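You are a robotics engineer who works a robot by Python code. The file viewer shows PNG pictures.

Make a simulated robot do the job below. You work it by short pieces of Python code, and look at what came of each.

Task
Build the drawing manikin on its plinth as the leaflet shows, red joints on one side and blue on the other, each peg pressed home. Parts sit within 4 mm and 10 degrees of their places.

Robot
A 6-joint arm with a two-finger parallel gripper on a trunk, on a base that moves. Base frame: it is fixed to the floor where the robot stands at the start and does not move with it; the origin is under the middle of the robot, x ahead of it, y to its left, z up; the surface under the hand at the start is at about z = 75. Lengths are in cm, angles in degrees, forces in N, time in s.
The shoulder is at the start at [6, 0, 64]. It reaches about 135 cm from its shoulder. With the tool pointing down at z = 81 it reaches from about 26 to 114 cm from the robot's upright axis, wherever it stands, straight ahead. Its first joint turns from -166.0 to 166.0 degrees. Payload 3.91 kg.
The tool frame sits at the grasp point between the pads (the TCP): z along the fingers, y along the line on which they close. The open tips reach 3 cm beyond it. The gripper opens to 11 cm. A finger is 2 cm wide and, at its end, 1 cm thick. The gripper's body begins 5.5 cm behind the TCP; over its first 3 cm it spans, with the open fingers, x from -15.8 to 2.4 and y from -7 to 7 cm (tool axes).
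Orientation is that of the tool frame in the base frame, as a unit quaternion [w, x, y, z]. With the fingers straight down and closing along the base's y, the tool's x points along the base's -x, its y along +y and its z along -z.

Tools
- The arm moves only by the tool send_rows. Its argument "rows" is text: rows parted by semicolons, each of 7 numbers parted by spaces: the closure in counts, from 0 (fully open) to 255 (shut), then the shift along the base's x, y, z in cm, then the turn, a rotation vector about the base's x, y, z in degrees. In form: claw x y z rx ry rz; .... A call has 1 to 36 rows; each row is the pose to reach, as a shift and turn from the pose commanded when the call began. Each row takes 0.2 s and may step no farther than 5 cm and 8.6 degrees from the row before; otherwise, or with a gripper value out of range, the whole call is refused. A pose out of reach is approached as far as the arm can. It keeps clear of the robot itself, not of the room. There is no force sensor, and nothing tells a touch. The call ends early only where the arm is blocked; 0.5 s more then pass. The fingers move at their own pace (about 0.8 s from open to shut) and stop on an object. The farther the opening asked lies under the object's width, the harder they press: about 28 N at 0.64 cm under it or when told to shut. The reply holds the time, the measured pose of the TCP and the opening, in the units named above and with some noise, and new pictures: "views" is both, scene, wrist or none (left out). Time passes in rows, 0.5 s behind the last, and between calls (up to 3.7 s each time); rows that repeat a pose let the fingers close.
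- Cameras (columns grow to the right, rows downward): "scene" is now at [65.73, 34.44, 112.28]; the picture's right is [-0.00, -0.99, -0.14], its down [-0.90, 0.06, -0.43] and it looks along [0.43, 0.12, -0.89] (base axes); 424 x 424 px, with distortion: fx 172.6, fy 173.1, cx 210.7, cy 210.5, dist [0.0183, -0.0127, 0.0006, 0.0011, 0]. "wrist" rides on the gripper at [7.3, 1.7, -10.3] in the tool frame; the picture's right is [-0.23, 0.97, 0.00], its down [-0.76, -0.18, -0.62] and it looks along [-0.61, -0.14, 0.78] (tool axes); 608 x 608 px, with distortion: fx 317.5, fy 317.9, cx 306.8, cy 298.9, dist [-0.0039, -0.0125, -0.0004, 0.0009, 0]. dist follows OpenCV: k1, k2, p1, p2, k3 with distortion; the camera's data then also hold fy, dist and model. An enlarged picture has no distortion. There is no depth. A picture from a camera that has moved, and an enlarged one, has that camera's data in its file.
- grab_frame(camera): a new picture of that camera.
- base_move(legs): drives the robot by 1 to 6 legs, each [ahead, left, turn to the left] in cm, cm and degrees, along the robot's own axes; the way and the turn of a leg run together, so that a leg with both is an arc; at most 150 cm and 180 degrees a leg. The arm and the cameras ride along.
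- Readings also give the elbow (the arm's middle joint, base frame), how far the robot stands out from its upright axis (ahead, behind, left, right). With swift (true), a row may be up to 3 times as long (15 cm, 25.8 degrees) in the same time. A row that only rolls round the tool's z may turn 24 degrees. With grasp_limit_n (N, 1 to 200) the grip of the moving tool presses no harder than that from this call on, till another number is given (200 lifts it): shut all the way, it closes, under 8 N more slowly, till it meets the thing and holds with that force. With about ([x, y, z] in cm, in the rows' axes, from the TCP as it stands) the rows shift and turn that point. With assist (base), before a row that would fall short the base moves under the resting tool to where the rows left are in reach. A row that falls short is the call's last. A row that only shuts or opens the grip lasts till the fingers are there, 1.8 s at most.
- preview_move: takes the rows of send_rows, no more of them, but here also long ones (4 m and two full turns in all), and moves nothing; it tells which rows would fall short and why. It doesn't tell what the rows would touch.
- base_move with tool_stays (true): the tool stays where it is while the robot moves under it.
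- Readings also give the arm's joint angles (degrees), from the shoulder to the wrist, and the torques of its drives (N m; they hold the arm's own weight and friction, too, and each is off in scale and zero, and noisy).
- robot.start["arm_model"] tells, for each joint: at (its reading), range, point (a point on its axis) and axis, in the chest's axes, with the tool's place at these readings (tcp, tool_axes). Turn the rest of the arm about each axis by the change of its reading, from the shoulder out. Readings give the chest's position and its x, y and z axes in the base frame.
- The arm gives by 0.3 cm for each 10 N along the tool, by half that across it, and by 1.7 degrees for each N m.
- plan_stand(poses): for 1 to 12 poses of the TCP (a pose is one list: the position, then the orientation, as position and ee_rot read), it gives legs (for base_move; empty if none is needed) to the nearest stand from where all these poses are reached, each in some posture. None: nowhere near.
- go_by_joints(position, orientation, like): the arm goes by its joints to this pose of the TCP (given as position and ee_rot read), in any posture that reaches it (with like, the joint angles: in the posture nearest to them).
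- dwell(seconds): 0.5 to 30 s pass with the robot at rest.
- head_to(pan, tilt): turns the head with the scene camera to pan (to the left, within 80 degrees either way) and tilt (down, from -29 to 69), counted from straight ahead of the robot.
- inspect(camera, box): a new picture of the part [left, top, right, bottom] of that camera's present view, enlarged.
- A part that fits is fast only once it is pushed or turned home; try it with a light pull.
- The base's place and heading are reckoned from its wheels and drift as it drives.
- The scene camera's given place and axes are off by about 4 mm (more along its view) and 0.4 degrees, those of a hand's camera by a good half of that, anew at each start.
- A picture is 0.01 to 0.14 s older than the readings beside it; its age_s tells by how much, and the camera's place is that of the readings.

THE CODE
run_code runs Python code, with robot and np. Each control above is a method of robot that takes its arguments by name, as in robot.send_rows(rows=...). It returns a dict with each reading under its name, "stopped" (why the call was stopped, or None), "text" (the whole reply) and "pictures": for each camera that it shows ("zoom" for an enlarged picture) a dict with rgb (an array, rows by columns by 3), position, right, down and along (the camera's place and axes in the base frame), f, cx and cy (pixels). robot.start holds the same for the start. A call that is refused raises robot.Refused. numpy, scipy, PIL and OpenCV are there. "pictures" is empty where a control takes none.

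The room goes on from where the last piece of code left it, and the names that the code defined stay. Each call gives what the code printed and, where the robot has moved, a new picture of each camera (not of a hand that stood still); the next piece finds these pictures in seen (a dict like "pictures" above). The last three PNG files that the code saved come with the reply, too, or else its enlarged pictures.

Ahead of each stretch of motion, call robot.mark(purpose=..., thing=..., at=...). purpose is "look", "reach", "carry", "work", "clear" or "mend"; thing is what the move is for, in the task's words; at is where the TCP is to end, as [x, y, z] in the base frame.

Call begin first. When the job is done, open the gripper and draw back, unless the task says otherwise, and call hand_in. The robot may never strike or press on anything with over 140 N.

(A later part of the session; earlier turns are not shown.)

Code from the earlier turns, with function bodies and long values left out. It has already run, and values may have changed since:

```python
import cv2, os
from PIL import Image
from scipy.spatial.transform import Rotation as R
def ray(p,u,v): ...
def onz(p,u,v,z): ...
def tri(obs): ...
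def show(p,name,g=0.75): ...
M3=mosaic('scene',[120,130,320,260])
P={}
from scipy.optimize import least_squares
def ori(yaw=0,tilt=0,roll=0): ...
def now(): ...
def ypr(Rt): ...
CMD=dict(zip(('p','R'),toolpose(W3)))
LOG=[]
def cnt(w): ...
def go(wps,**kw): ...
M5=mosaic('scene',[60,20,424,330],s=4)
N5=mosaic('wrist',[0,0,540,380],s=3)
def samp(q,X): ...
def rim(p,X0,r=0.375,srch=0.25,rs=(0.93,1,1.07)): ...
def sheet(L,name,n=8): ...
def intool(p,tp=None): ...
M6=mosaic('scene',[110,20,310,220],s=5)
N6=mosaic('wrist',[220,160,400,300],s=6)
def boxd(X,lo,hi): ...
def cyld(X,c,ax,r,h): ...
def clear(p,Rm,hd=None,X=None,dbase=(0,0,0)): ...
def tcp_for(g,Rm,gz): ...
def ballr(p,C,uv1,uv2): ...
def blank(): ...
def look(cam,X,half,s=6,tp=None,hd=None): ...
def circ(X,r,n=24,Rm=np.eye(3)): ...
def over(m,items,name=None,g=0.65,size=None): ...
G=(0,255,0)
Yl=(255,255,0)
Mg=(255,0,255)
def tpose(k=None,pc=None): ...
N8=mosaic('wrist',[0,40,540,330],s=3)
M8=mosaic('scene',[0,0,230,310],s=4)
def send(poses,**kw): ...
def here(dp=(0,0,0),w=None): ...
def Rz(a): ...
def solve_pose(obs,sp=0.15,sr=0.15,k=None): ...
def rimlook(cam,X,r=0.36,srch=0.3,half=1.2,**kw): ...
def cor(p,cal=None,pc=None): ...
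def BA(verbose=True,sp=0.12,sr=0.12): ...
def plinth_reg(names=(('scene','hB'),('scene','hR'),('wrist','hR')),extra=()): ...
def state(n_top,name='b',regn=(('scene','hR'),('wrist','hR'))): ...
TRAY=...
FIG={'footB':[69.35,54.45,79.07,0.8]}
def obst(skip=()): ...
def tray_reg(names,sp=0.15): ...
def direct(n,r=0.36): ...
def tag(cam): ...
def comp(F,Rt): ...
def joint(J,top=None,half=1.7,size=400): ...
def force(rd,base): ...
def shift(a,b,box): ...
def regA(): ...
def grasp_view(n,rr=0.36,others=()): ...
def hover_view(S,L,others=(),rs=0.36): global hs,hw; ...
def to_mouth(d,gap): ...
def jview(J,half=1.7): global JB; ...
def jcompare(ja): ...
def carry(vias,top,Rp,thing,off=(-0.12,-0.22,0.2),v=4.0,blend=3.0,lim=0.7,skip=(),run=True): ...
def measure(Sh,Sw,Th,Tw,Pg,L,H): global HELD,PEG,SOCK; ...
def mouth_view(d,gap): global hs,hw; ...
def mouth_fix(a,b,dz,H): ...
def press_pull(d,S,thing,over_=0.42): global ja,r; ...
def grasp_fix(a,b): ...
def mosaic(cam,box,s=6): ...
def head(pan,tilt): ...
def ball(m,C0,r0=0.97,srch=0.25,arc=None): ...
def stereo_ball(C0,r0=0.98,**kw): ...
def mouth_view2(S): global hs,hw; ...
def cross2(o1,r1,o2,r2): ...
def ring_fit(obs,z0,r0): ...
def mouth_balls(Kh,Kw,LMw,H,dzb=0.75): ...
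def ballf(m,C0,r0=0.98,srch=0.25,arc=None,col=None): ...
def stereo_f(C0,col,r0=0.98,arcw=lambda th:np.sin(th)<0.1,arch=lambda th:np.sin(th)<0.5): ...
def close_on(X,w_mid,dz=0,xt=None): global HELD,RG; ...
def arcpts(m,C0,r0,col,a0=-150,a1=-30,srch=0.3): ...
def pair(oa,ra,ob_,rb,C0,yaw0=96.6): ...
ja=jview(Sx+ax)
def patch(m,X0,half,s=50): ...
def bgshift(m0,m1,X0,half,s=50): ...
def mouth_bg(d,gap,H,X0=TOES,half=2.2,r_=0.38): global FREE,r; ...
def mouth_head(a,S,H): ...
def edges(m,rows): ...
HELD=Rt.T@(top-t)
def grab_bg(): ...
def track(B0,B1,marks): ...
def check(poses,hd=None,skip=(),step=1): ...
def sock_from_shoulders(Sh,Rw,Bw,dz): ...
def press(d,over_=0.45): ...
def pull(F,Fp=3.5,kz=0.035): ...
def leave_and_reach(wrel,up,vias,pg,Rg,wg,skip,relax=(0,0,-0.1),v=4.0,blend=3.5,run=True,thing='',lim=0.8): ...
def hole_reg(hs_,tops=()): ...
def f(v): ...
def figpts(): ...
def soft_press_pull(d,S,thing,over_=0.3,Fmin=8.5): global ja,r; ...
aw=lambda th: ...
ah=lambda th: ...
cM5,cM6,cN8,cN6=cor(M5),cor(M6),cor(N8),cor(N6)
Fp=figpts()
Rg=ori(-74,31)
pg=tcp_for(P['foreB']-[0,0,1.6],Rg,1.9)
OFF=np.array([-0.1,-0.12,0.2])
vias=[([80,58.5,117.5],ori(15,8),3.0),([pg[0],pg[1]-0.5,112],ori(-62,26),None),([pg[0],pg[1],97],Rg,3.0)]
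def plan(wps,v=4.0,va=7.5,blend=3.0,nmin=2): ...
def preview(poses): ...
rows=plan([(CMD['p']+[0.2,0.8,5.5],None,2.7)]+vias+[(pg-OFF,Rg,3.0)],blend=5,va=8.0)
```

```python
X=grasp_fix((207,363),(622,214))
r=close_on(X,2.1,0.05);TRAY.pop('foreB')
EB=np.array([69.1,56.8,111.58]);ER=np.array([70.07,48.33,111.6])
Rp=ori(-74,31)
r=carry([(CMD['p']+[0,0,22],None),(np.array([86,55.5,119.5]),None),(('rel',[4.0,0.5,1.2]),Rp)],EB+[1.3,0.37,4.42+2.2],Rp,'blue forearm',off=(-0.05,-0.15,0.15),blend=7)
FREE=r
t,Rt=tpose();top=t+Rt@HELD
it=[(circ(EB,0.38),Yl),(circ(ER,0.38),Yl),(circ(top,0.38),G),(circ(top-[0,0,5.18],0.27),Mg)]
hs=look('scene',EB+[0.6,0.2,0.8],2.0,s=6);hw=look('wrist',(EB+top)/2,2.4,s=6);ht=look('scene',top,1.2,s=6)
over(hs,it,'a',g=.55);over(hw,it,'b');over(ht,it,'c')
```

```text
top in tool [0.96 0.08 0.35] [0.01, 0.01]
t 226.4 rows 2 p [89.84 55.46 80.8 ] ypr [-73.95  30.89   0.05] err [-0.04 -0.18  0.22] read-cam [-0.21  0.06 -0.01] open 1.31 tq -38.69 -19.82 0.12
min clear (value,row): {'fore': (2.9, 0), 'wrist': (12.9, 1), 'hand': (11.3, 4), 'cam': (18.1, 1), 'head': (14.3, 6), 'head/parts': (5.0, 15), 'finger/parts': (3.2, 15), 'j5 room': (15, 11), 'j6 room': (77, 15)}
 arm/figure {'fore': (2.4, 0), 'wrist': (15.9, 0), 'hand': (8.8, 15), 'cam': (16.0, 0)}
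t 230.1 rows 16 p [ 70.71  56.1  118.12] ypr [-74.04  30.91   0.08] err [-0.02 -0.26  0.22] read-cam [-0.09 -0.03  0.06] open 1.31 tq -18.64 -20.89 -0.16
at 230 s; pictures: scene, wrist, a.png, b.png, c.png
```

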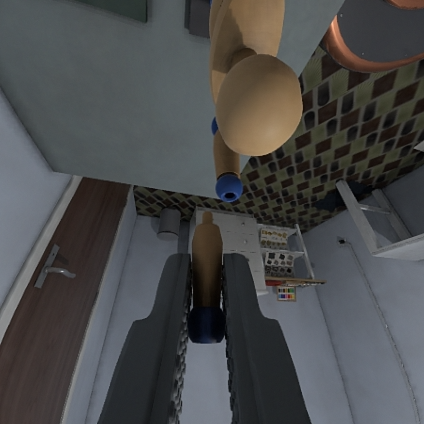

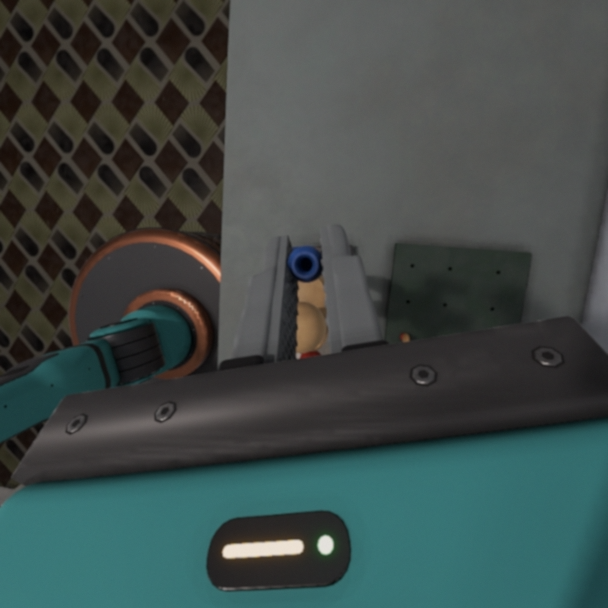

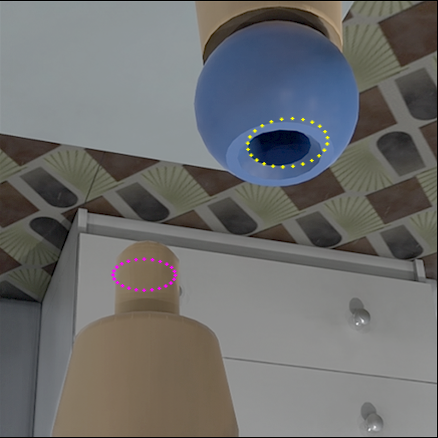

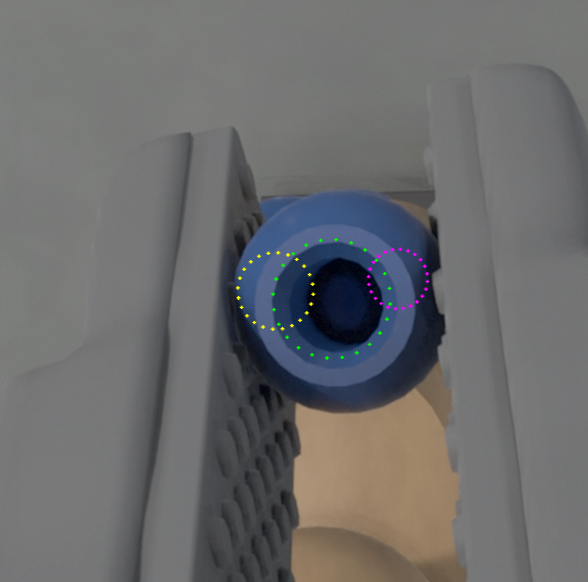

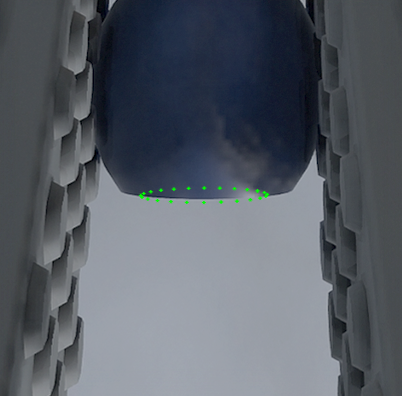

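```python
t,Rt=tpose();top,e=tri([(cor(ht),205,194),(cor(hw),334.5,305.5)]);HELD=Rt.T@(top-t);print('top',top,e,HELD)
u,a,f_=ball(hs,EB-[0,0,0.6],0.85,0.3);oE,rE=ray(cor(hs),*u);print(u,f_,np.degrees(a))
# radius of an upper arm's ball, from the pictures in which it was held
mb=N8;C_=P['uarmR']-[0,0,0.6]
for m_,C_ in ((M5,P['uarmR']-[0,0,.6]),(M8,P['uarmB']-[0,0,.6]),(M3,P['uarmR']-[0,0,.6]),(N5,P['uarmB']-[0,0,.6])):
    u_,a_,ff=ball(m_,C_,0.85,0.2);o_,r_=ray(cor(m_),*u_);dd=(C_-o_)@r_;print('radius',round(dd*np.sin(a_),3),round(ff,2),o_+r_*dd-C_)
for R_ in (0.83,0.845,0.86): print(R_,oE+rE*R_/np.sin(a))
im=cv2.resize(hw['rgb'][150:260,230:360],None,fx=5,fy=5,interpolation=cv2.INTER_CUBIC);show(im,'a',0.5)
```

```text
top [ 70.45  57.02 118.26] [0.01, 0.01] [0.89 0.   0.37]
[280.24  91.49] 0.26666666666666666 4.867269825530042
radius 0.823 0.71 [-0.02 -0.02  0.03]
radius 0.815 0.42 [-0.    0.03 -0.05]
radius 0.859 0.56 [ 0.02  0.03 -0.01]
radius 0.877 0.57 [0.02 0.   0.01]
0.83 [ 69.31  56.4  111.32]
0.845 [ 69.25  56.53 111.2 ]
0.86 [ 69.2   56.65 111.09]
at 230 s; pictures: a.png
```

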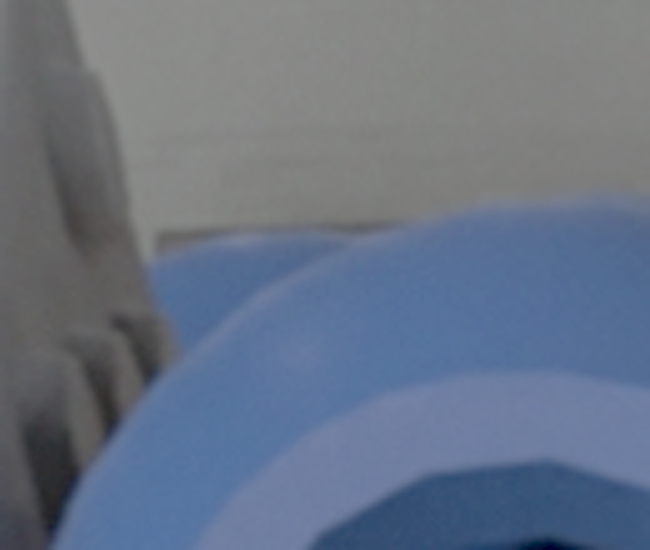

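```python
qs,qw=cor(hs),cor(hw)
hp_=[(194,103),(360,103),(277,20),(277,186)];wp_=[(230+x/5,150+y/5) for x,y in ((295,232),(148,266),(220,240),(345,236))]
def f(v): return [np.linalg.norm(np.cross(v[:3]-ray(q,*uv)[0],ray(q,*uv)[1]))-v[3] for q,L_ in ((qs,hp_),(qw,wp_)) for uv in L_]
s=least_squares(f,np.r_[EB-[0,0,.6],0.85]);print(s.x,s.fun.round(3));KE=s.x[:3];RE=s.x[3]
o1,r1=ray(qs,281,155);SOCK,e=cross2(o1,r1,KE,np.array([0,0,1.]));print('socket',SOCK,e,SOCK-KE)
pg_=onz(qs,147,272,top[2]-5.18);print('lean',Rz(74)@(pg_-top));pv=top-[0,0,5.18];o1,r1=ray(qs,147,272);pg2=o1+r1*((pv-o1)@r1);print(Rz(74)@(pg2-top))
PEG=Rt.T@((pg_+pg2)/2-t);d=SOCK-(pg_+pg2)/2;d[2]=SOCK[2]+4.42-top[2];print(d)
Rt.T@(SOCK-t);blank()
```

```text
[ 69.13  56.92 111.02   0.81] [-0.    0.   -0.   -0.    0.01 -0.01 -0.    0.01]
socket [ 69.13  56.92 111.64] 0.010135218954181732 [-0.   -0.    0.63]
lean [-0.02 -0.03 -5.18]
[-0.   -0.03 -5.17]
[-1.29 -0.1  -2.19]
at 230 s; pictures: x.png
```

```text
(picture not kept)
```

```python
def grab_bg():
    return [mosaic('wrist',[300,150,608,360],s=4)]
MK=[([x,y,76.28],0.7) for x,y in ((83.43,50.37),(83.4,56.4),(89.46,50.4),(97.05,50.42),(97.06,56.44))]+[([101.32,59.96,76.3],0.9)]
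B0=grab_bg();e_=d+[0,0,1.3]
r=send([here(e_*[.45,.45,.15]),here(e_*[.9,.9,.55]),here(e_)]);FREE=r
track(B0,grab_bg(),MK)
hs=look('scene',SOCK,1.6,s=6);t,Rt=tpose();print('by tray',SOCK-(t+Rt@PEG))
u,n_=ballf(hs,KE,0.81,0.25,lambda th:np.sin(th)<0.4,2);o1,r1=ray(cor(hs),*u);K1=o1+r1*((KE-o1)@r1);print('head sees',K1-KE,n_)
S=SOCK+K1-KE;d=S-(t+Rt@PEG);d[2]=S[2]+4.42-(t+Rt@HELD)[2];print('d',d)
over(hs,[(circ(S,0.38),Yl),(circ(t+Rt@PEG,0.27),Mg)],'a',g=.55)
```

```text
t 231.8 rows 3 p [ 69.38  56.13 117.23] ypr [-73.92  30.98   0.06] err [-0.06 -0.12  0.22] read-cam [-0.04 -0.02 -0.01] open 1.31 tq -17.0 -20.72 -0.26
6 [('w', [83.0, 50.0, 76.0], [0.03, 0.09]), ('w', [83.0, 56.0, 76.0], [0.02, 0.09]), ('w', [89.0, 50.0, 76.0], [0.03, 0.09]), ('w', [97.0, 50.0, 76.0], [0.04, 0.11]), ('w', [97.0, 56.0, 76.0], [0.03, 0.11]), ('w', [101.0, 60.0, 76.0], [0.01, 0.12])]
pose corr [-0.02 -0.05 -0.   -0.03  0.01 -0.07] res [0.01 0.   0.   0.01 0.01 0.02]
by tray [ 0.06 -0.09 -0.54]
head sees [-0.    0.01  0.01] 65
d [ 0.06 -0.08 -1.29]
at 232 s; pictures: scene, wrist, a.png
```

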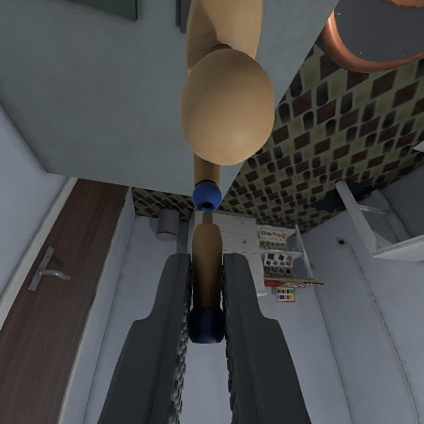

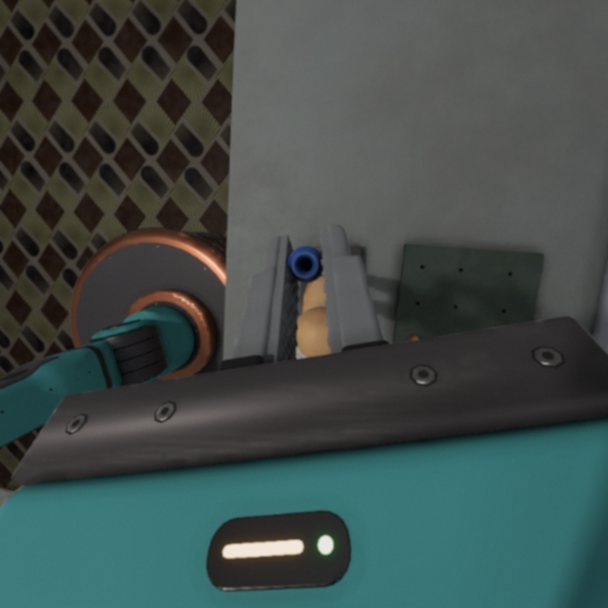

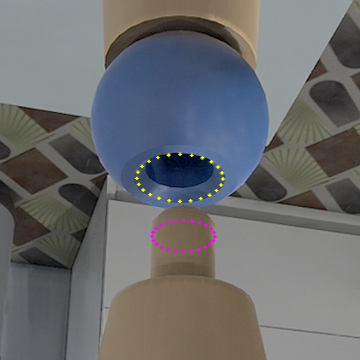

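```python
soft_press_pull(d,S,'blue forearm',0.3)
```

```text
t 233.1 rows 6 p [ 69.4   56.08 115.95] ypr [-73.87  31.16   0.2 ] err [-0.07 -0.17  0.54] read-cam [-0.13 -0.05 -0.02] open 1.31 tq -11.25 -14.81 -0.02
press force [-0.1  1.4 10.4]
went down 1.28 of 1.29
t 233.7 rows 2 p [ 69.43  56.02 115.85] ypr [-73.9   30.83   0.1 ] err [-0.08 -0.1  -0.08] read-cam [-0.06  0.03  0.23] open 1.31 tq -17.0 -21.67 -0.12
pull force [ 0.3  0.2 -1.3]
at 234 s; pictures: scene, wrist, a.png
```

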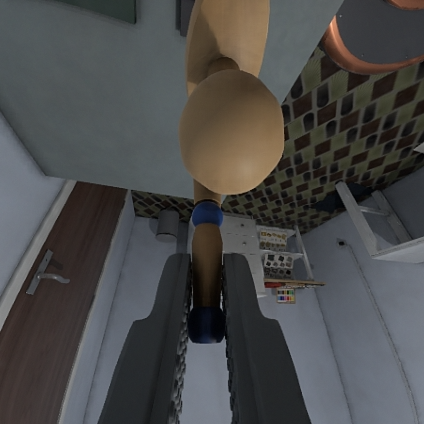

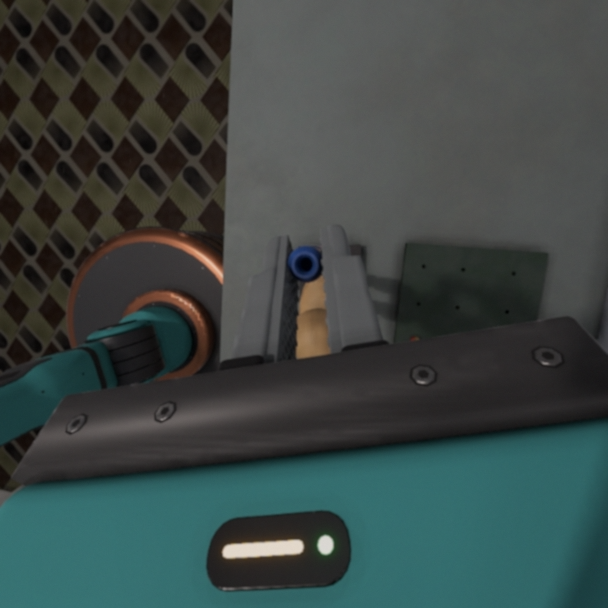

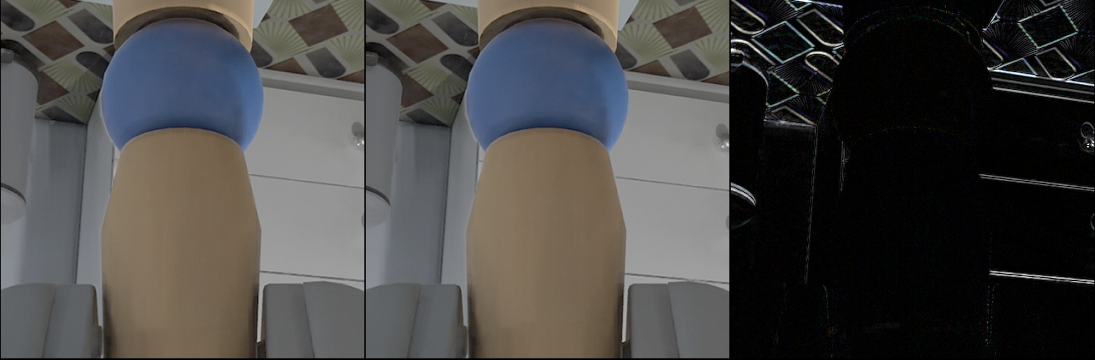

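```python
r=pull(r['F'],3.6,0.038);jcompare(ja)
```

```text
t 234.2 rows 1 p [ 69.52  55.95 116.01] ypr [-73.94  30.88   0.02] err [ 0.01 -0.15 -0.01] read-cam [-0.08 -0.05  0.03] open 1.3 tq -19.42 -23.86 -0.21
pull force [ 0.4 -0.3 -5.4]
at 234 s; pictures: scene, wrist, a.png
```

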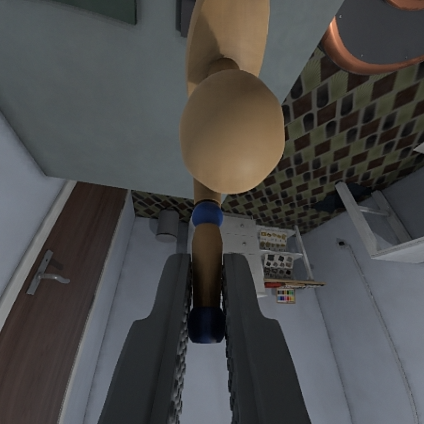

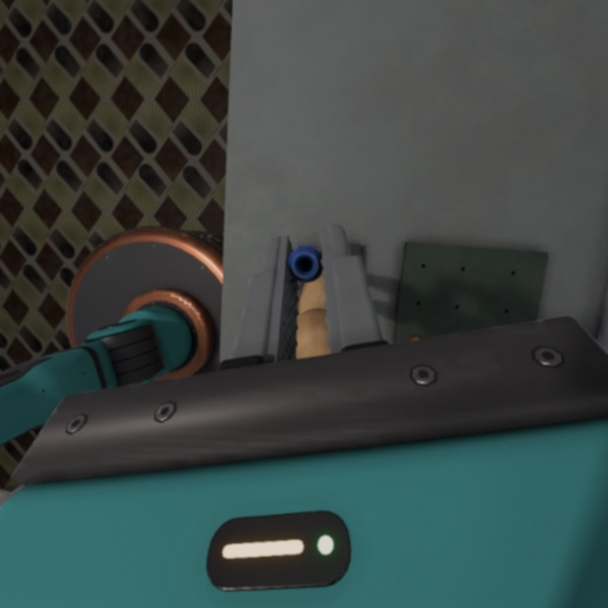

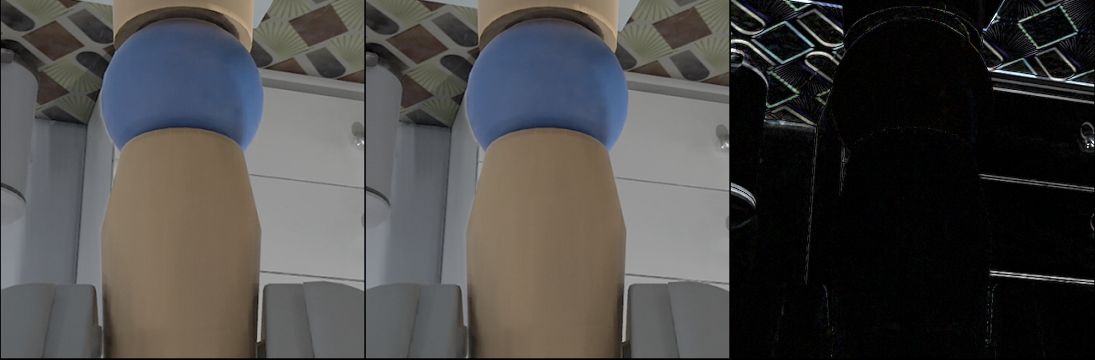

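```python
a=robot.grab_frame(camera='scene')['pictures']['scene']['rgb'];b=robot.grab_frame(camera='wrist')['pictures']['wrist']['rgb']
Image.fromarray(np.hstack([cv2.resize(a,(608,608),interpolation=cv2.INTER_CUBIC),b])).save('a.png')
print(r['p'],ypr(r['R']),r.get('F'));print(r['text'][:900] if 'text' in r else r.keys())
```

```text
[ 69.52  55.95 116.01] [-73.94  30.88   0.02] [ 0.4 -0.3 -5.4]
clock: 234.2
position: [69.44, 55.9, 116.04]
ee_rot: [-0.212, 0.579, 0.771, 0.159]
opening: 1.3
joint angles: [-17.7, -7.8, 0.0, 91.6, 30.9, 94.4, 94.4]
joint torques: [-0.79, -19.42, -0.07, -23.86, 1.18, -0.21, 0.04]
elbow: [20.68, 29.52, 123.41]
joints allow a turn about the tool's z of: [70.0, -260.0]
robot x, y, heading: [17.72, 30.91, -0.1]
stands out: [59.8, 30.5, 30.5, 30.5]
chest position: [24.05, 30.57, 63.98]
chest axes: [[1.0, -0.0036, -0.0025], [0.0036, 1.0, -0.0005], [0.0025, 0.0005, 1.0]]
head pan, tilt: [0.0, 26.9]
at 234 s; pictures: a.png
```

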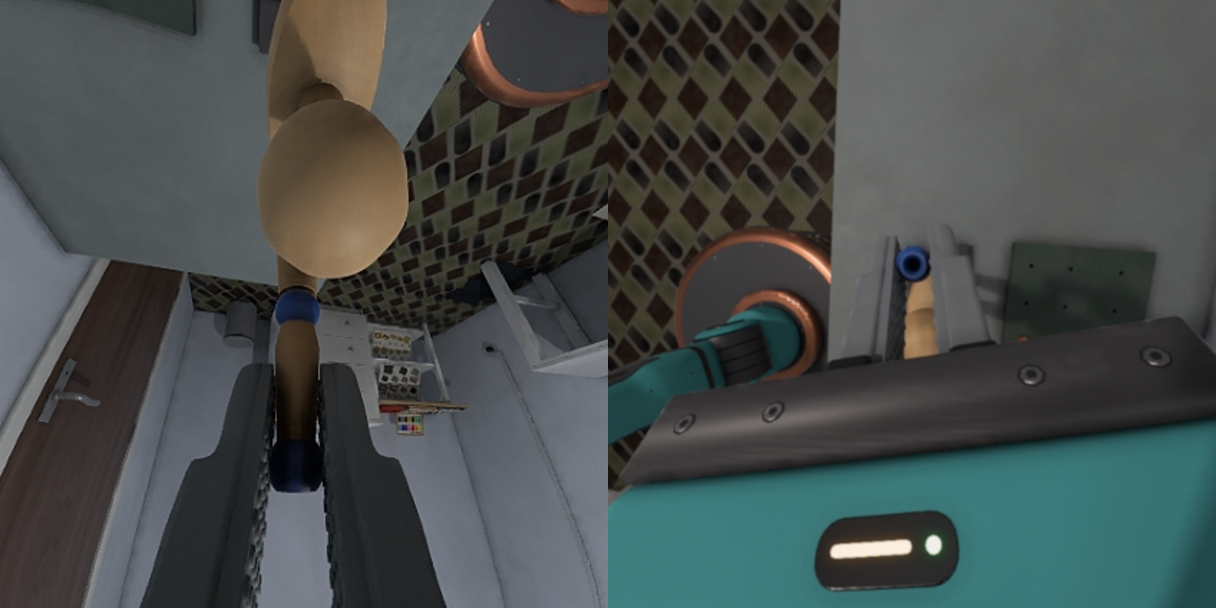

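```python
print(P['foreR'],OFF)
Rg=ori(-40,10);pg=tcp_for(P['foreR']-[0,0,1.8],Rg,2.0);print(pg)
vias=[(np.array([82,46,120.]),ori(-62,22),3.0),(pg+[0,0,14],ori(-42,12),3.0),(pg+[0,0,6],Rg,3.0)]
_=leave_and_reach(3.0,(0.5,-1,5),vias,pg-OFF,Rg,3.0,skip=('foreR',),relax=(0,0,-0.15),run=False,blend=5)
print(len(LOG));
for l in LOG[-12:]: print(l['p'].round(1),np.round(ypr(l['R']),0),l['opening'])
```

```text
[89.57 32.31 80.68] [-0.1  -0.12  0.2 ]
[89.84 32.09 80.85]
min clear (value,row): {'fore': (3.3, 18), 'wrist': (12.6, 17), 'hand': (9.4, 12), 'cam': (9.0, 15), 'head': (14.6, 11), 'head/parts': (4.6, 0), 'finger/parts': (2.8, 0), 'j5 room': (7, 5), 'j6 room': (77, 1)}
 arm/figure {'fore': (12.9, 18), 'wrist': (16.4, 0), 'hand': (8.4, 0), 'cam': (13.1, 10)}
107
[ 69.2  57.2 114. ] [72. 10.  0.] 1.61
[ 69.1  57.2 112.6] [72. 10.  0.] 1.61
[ 69.2  57.2 111.4] [72. 10.  0.] 1.61
[ 69.3  57.3 111.3] [72. 10.  0.] 1.61
[ 69.3  57.3 111.3] [72. 10.  0.] 1.61
[89.7 55.5 80.7] [-74.  31.   0.] 2.99
[89.8 55.5 80.8] [-74.  31.   0.] 1.31
[ 70.7  56.1 118.1] [-74.  31.   0.] 1.31
[ 69.4  56.1 117.2] [-74.  31.   0.] 1.31
[ 69.4  56.1 116. ] [-74.  31.   0.] 1.31
[ 69.4  56.  115.9] [-74.  31.   0.] 1.31
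[ 69.5  56.  116. ] [-74.  31.   0.] 1.3
at 234 s; pictures: none, as the robot has not moved
```

```python
r=leave_and_reach(3.0,(0.5,-1,5.5),vias,pg-OFF,Rg,3.0,skip=('foreR',),relax=(0,0,-0.15),thing='red forearm',blend=5,lim=0.7)
FIG['foreB']=[69.12,56.88,116.05,0.75]
print(r['p'],ypr(r['R']),r['stopped'])
X,gs,gw,gm,guv=grasp_view('foreR')
```

```text
min clear (value,row): {'fore': (3.3, 18), 'wrist': (12.6, 17), 'hand': (9.4, 12), 'cam': (9.0, 15), 'head': (14.6, 11), 'head/parts': (4.6, 0), 'finger/parts': (2.8, 0), 'j5 room': (7, 5), 'j6 room': (77, 1)}
 arm/figure {'fore': (12.9, 18), 'wrist': (16.4, 0), 'hand': (8.4, 0), 'cam': (13.1, 10)}
t 238.8 rows 21 p [89.76 31.95 80.98] ypr [-39.85   9.95  -0.16] err [-0.18 -0.26  0.33] read-cam [ 0.24 -0.11  0.18] open 3.0 tq -37.5 -20.46 -0.05
[89.76 31.95 80.98] [-39.85   9.95  -0.16] None
seen-expected [-0.18  0.11  0.  ] top in tool [0.52 0.13 0.4 ]
at 239 s; pictures: scene, wrist, a.png
```

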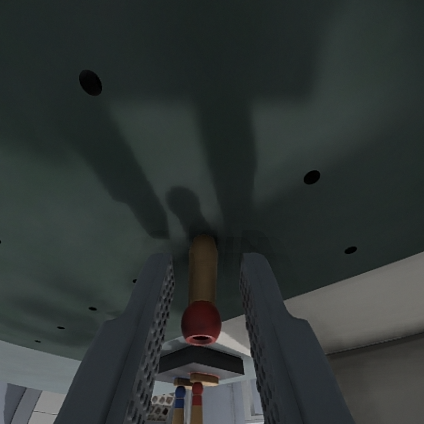

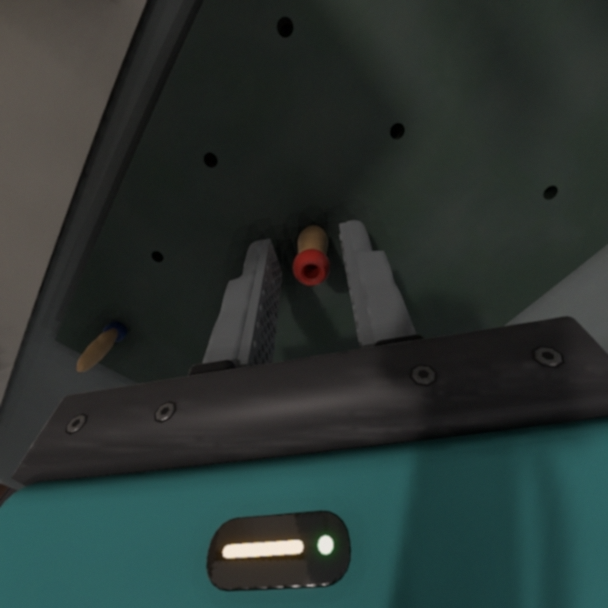

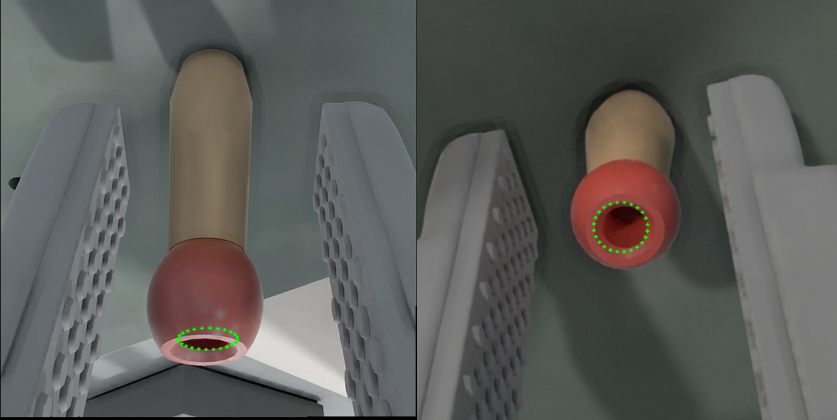

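```python
X=grasp_fix((204.5,349.5),(625.5,229));print(X-P['foreR'])
```

```text
top in tool [0.54 0.18 0.29] [0.02, 0.02]
[-0.15  0.15  0.11]
at 239 s; pictures: none, as the robot has not moved
```

```python
r=close_on(X,2.2,-0.05,xt=0.42);print(r['p'],r['opening'],HELD);TRAY.pop('foreR')
S=np.array(ER,float);print(S)
Rp=ori(-62,10);H=4.42;L=5.18
top_t=S+[0,0,H+2.4]
carry([(CMD['p']+[0,0,5],None),(np.array([88.5,36,108.]),ori(-48,10)),(('rel',[5,-3,3]),Rp)],top_t,Rp,'red forearm',off=(-0.05,-0.15,0.15),blend=6,run=False)
```

```text
t 239.6 rows 2 p [89.77 32.29 80.88] ypr [-39.76  10.03  -0.15] err [-0.19 -0.13  0.26] read-cam [ 0.03 -0.19  0.06] open 1.37 tq -35.68 -20.21 -0.08
[89.77 32.29 80.88] 1.37 [ 0.43 -0.    0.24]
[ 70.07  48.33 111.6 ]
min clear (value,row): {'fore': (4.5, 0), 'wrist': (12.6, 0), 'hand': (9.3, 4), 'cam': (8.9, 2), 'head': (15.1, 4), 'head/parts': (11.1, 0), 'finger/parts': (3.4, 15), 'j5 room': (8, 12), 'j6 room': (91, 15)}
 arm/figure {'fore': (12.9, 0), 'wrist': (18.9, 3), 'hand': (10.5, 15), 'cam': (11.7, 15)}
at 240 s; pictures: scene, wrist
```

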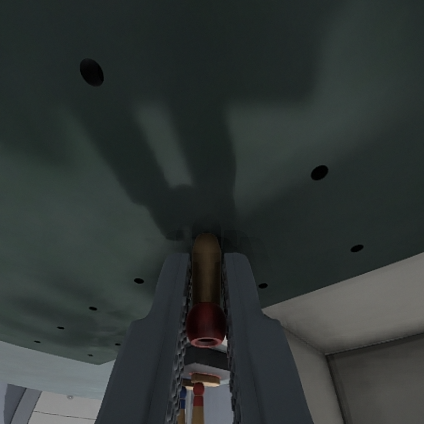

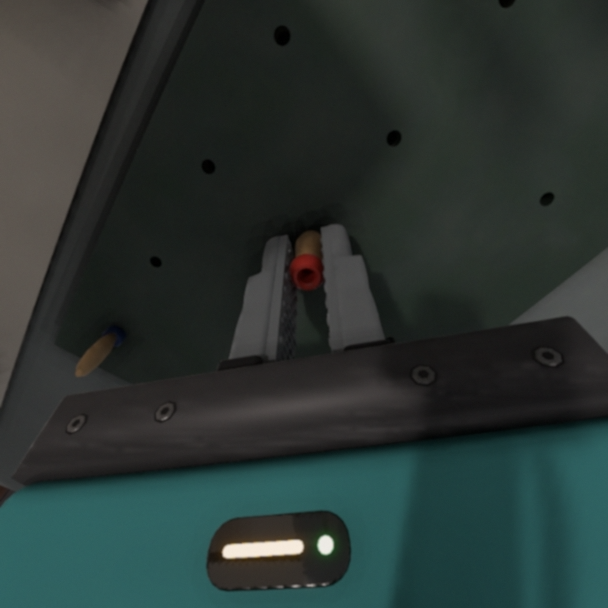

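```python
r=carry([(CMD['p']+[0,0,5],None),(np.array([88.5,36,108.]),ori(-48,10)),(('rel',[5,-3,3]),Rp)],top_t,Rp,'red forearm',off=(-0.05,-0.15,0.15),blend=6)
FREE=r;top=hover_view(S,L+0.27)
ht=look('scene',top,1.2,s=6);_=over(ht,[(circ(top,0.36),G)],'c',g=.55);print(hs['rgb'].shape,hw['rgb'].shape,ht['rgb'].shape)
```

```text
min clear (value,row): {'fore': (4.5, 0), 'wrist': (12.6, 0), 'hand': (9.3, 4), 'cam': (8.9, 2), 'head': (15.1, 4), 'head/parts': (11.1, 0), 'finger/parts': (3.4, 15), 'j5 room': (8, 12), 'j6 room': (91, 15)}
 arm/figure {'fore': (12.9, 0), 'wrist': (18.9, 3), 'hand': (10.5, 15), 'cam': (11.7, 15)}
t 243.3 rows 16 p [ 70.21  47.97 118.76] ypr [-62.05  10.08  -0.21] err [-0.13 -0.1   0.32] read-cam [ 0.02 -0.01 -0.03] open 1.37 tq -17.05 -20.72 -0.08
(384, 384, 3) (738, 738, 3) (426, 426, 3)
at 243 s; pictures: scene, wrist, a.png, b.png, c.png
```

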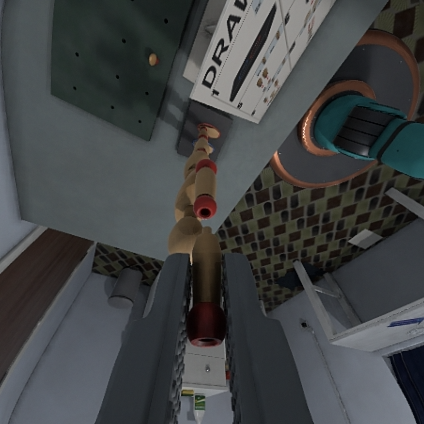

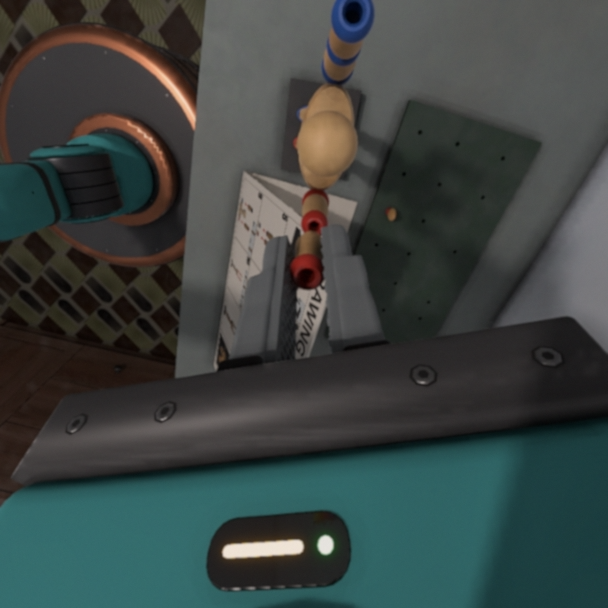

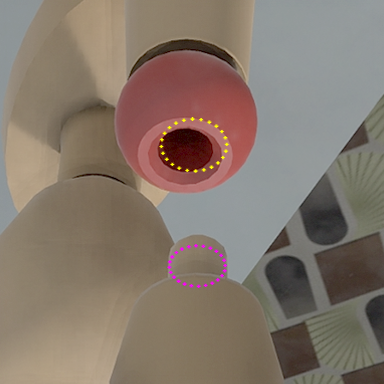

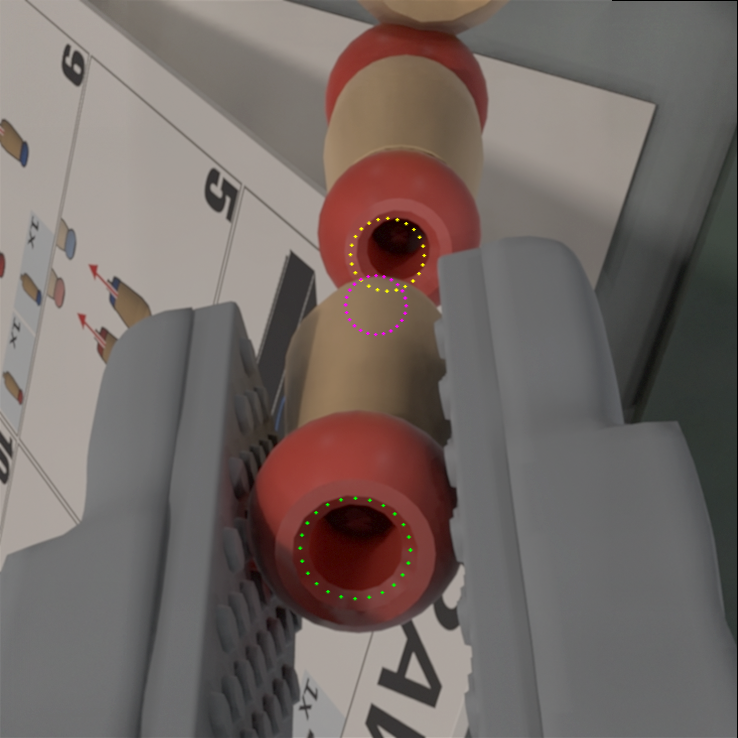

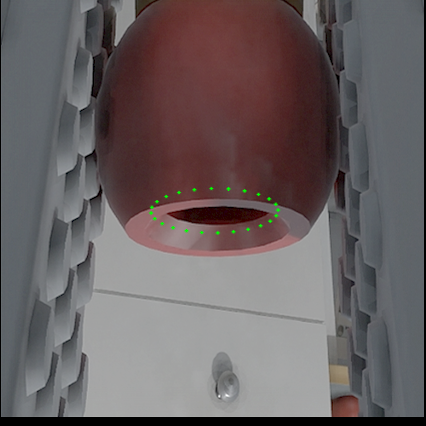

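```python
d=measure((185,155),(398,249),(216,228),(355,549),(197,263),L,H)
K0=stereo_f(SOCK-[0,0,0.63],0,0.81,arcw=lambda th:np.sin(th)<0.3,arch=lambda th:np.sin(th)<0.6);print(K0-SOCK)
```

```text
socket [ 70.14  48.43 111.7 ] [0.02, 0.02] top [ 69.98  48.4  118.66] [0.01, 0.01] held [ 0.47 -0.    0.18] lean [ 0.13 -0.   -5.18] d [ 0.13  0.1  -2.54]
ball [ 70.14  48.41 111.12] [0.01, 0.01] 72 69
[ 0.   -0.02 -0.58]
at 243 s; pictures: 1120_zoom.png, 1121_zoom.png, 1122_zoom.png
```

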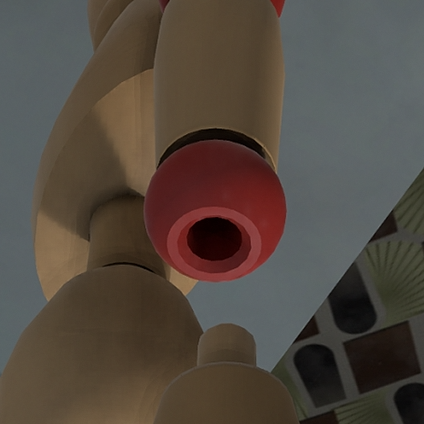

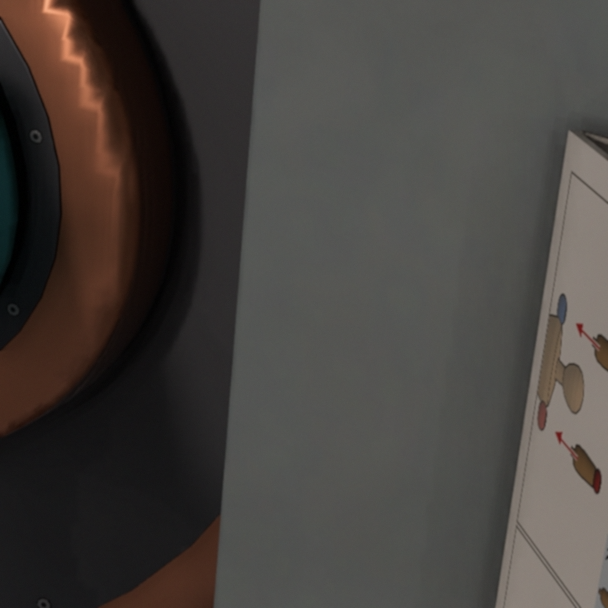

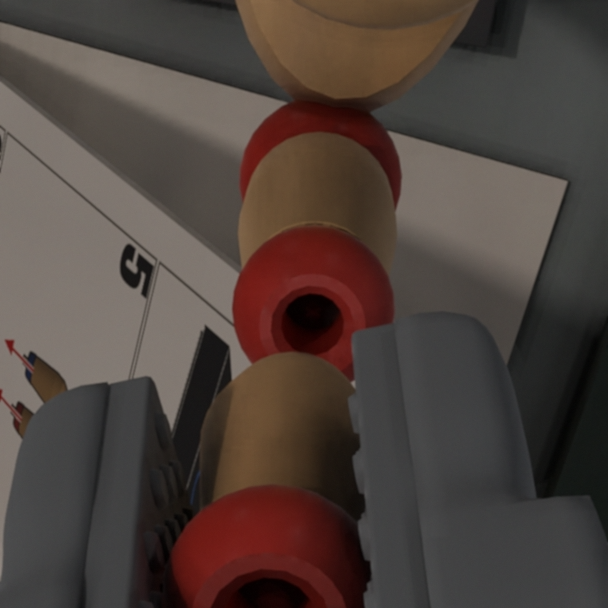

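```python
KO=SOCK-K0
r=to_mouth(d,1.3);FREE=r
t,Rt=tpose();K1=stereo_f(K0,0,0.81,arcw=lambda th:np.sin(th)<0.1,arch=lambda th:np.sin(th)<0.4);S=K1+KO
d=S-(t+Rt@PEG);d[2]=S[2]+H-(t+Rt@HELD)[2];print(S,d);mouth_view2(S)
```

```text
t 244.2 rows 3 p [ 70.47  48.02 117.34] ypr [-61.94  10.17  -0.13] err [ 0.01 -0.15  0.14] read-cam [-0.12 -0.04  0.03] open 1.38 tq -16.91 -20.68 -0.14
ball [ 70.21  48.41 111.03] [0.01, 0.01] 67 57
[ 70.21  48.43 111.6 ] [-0.07  0.04 -1.22]
at 244 s; pictures: scene, wrist, a.png
```

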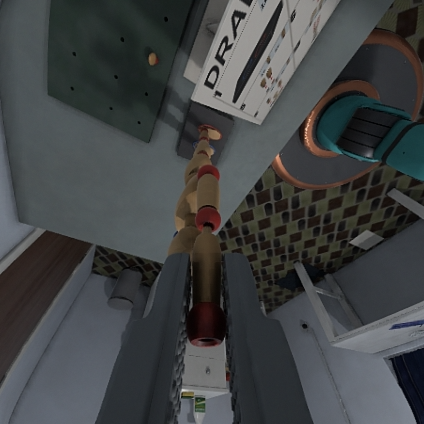

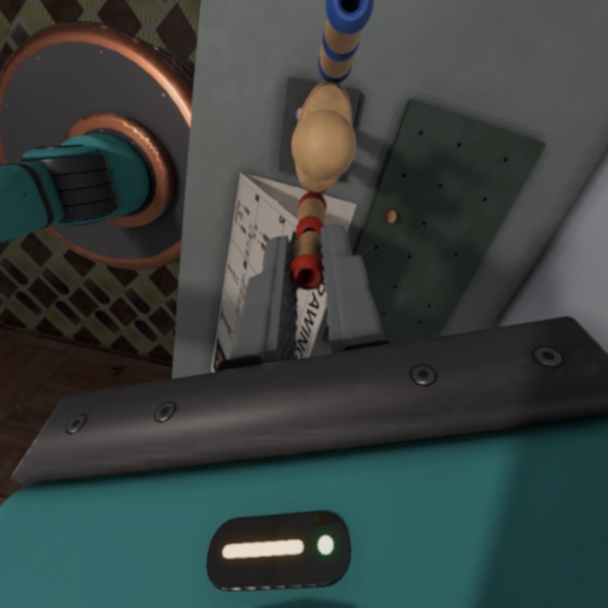

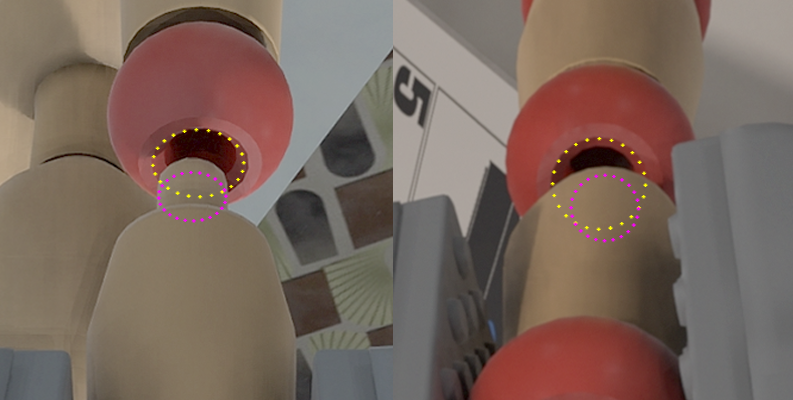

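```python
def soft_press_pull(d,S,thing,over_=0.3,Fmin=8.5,Fp=4.4):
    global r,ja
    robot.mark(purpose='work',thing=thing,at=[float(x) for x in tpose()[0]+d])
    z0=r['p'][2];r=press(d,over_)
    if r['F'][2]<Fmin and z0-r['p'][2]>-d[2]-0.35:
        k=comp([0,0,1],CMD['R']);k=k/k[2];r=send([here(-k*(10.5-r['F'][2])*0.035)]);r['F']=force(r,FREE);print('press force',r['F'])
    ja=jview(S);print('went down',round(z0-r['p'][2],2),'of',round(-d[2],2))
    if 7.5<r['F'][2]<22 and z0-r['p'][2]>-d[2]-0.35: r=pull(r['F'],Fp,0.037);jcompare(ja)
    else: show(ja,'a',.55);print('NO PULL')
soft_press_pull(d,S,'red forearm',0.33)
```

```text
t 245.6 rows 6 p [ 70.15  47.98 116.2 ] ypr [-61.97  10.26  -0.05] err [-0.23 -0.26  0.55] read-cam [ 0.14 -0.07 -0.02] open 1.38 tq -12.95 -16.15 -0.14
press force [ 0.7 -1.3  8.5]
went down 1.14 of 1.22
t 246.2 rows 2 p [ 70.43  48.05 116.25] ypr [-61.93  10.17  -0.23] err [ 0.03 -0.14  0.13] read-cam [-0.26  0.09 -0.09] open 1.38 tq -19.23 -22.33 -0.16
pull force [-0.1  0.3 -3.5]
at 246 s; pictures: scene, wrist, a.png
```

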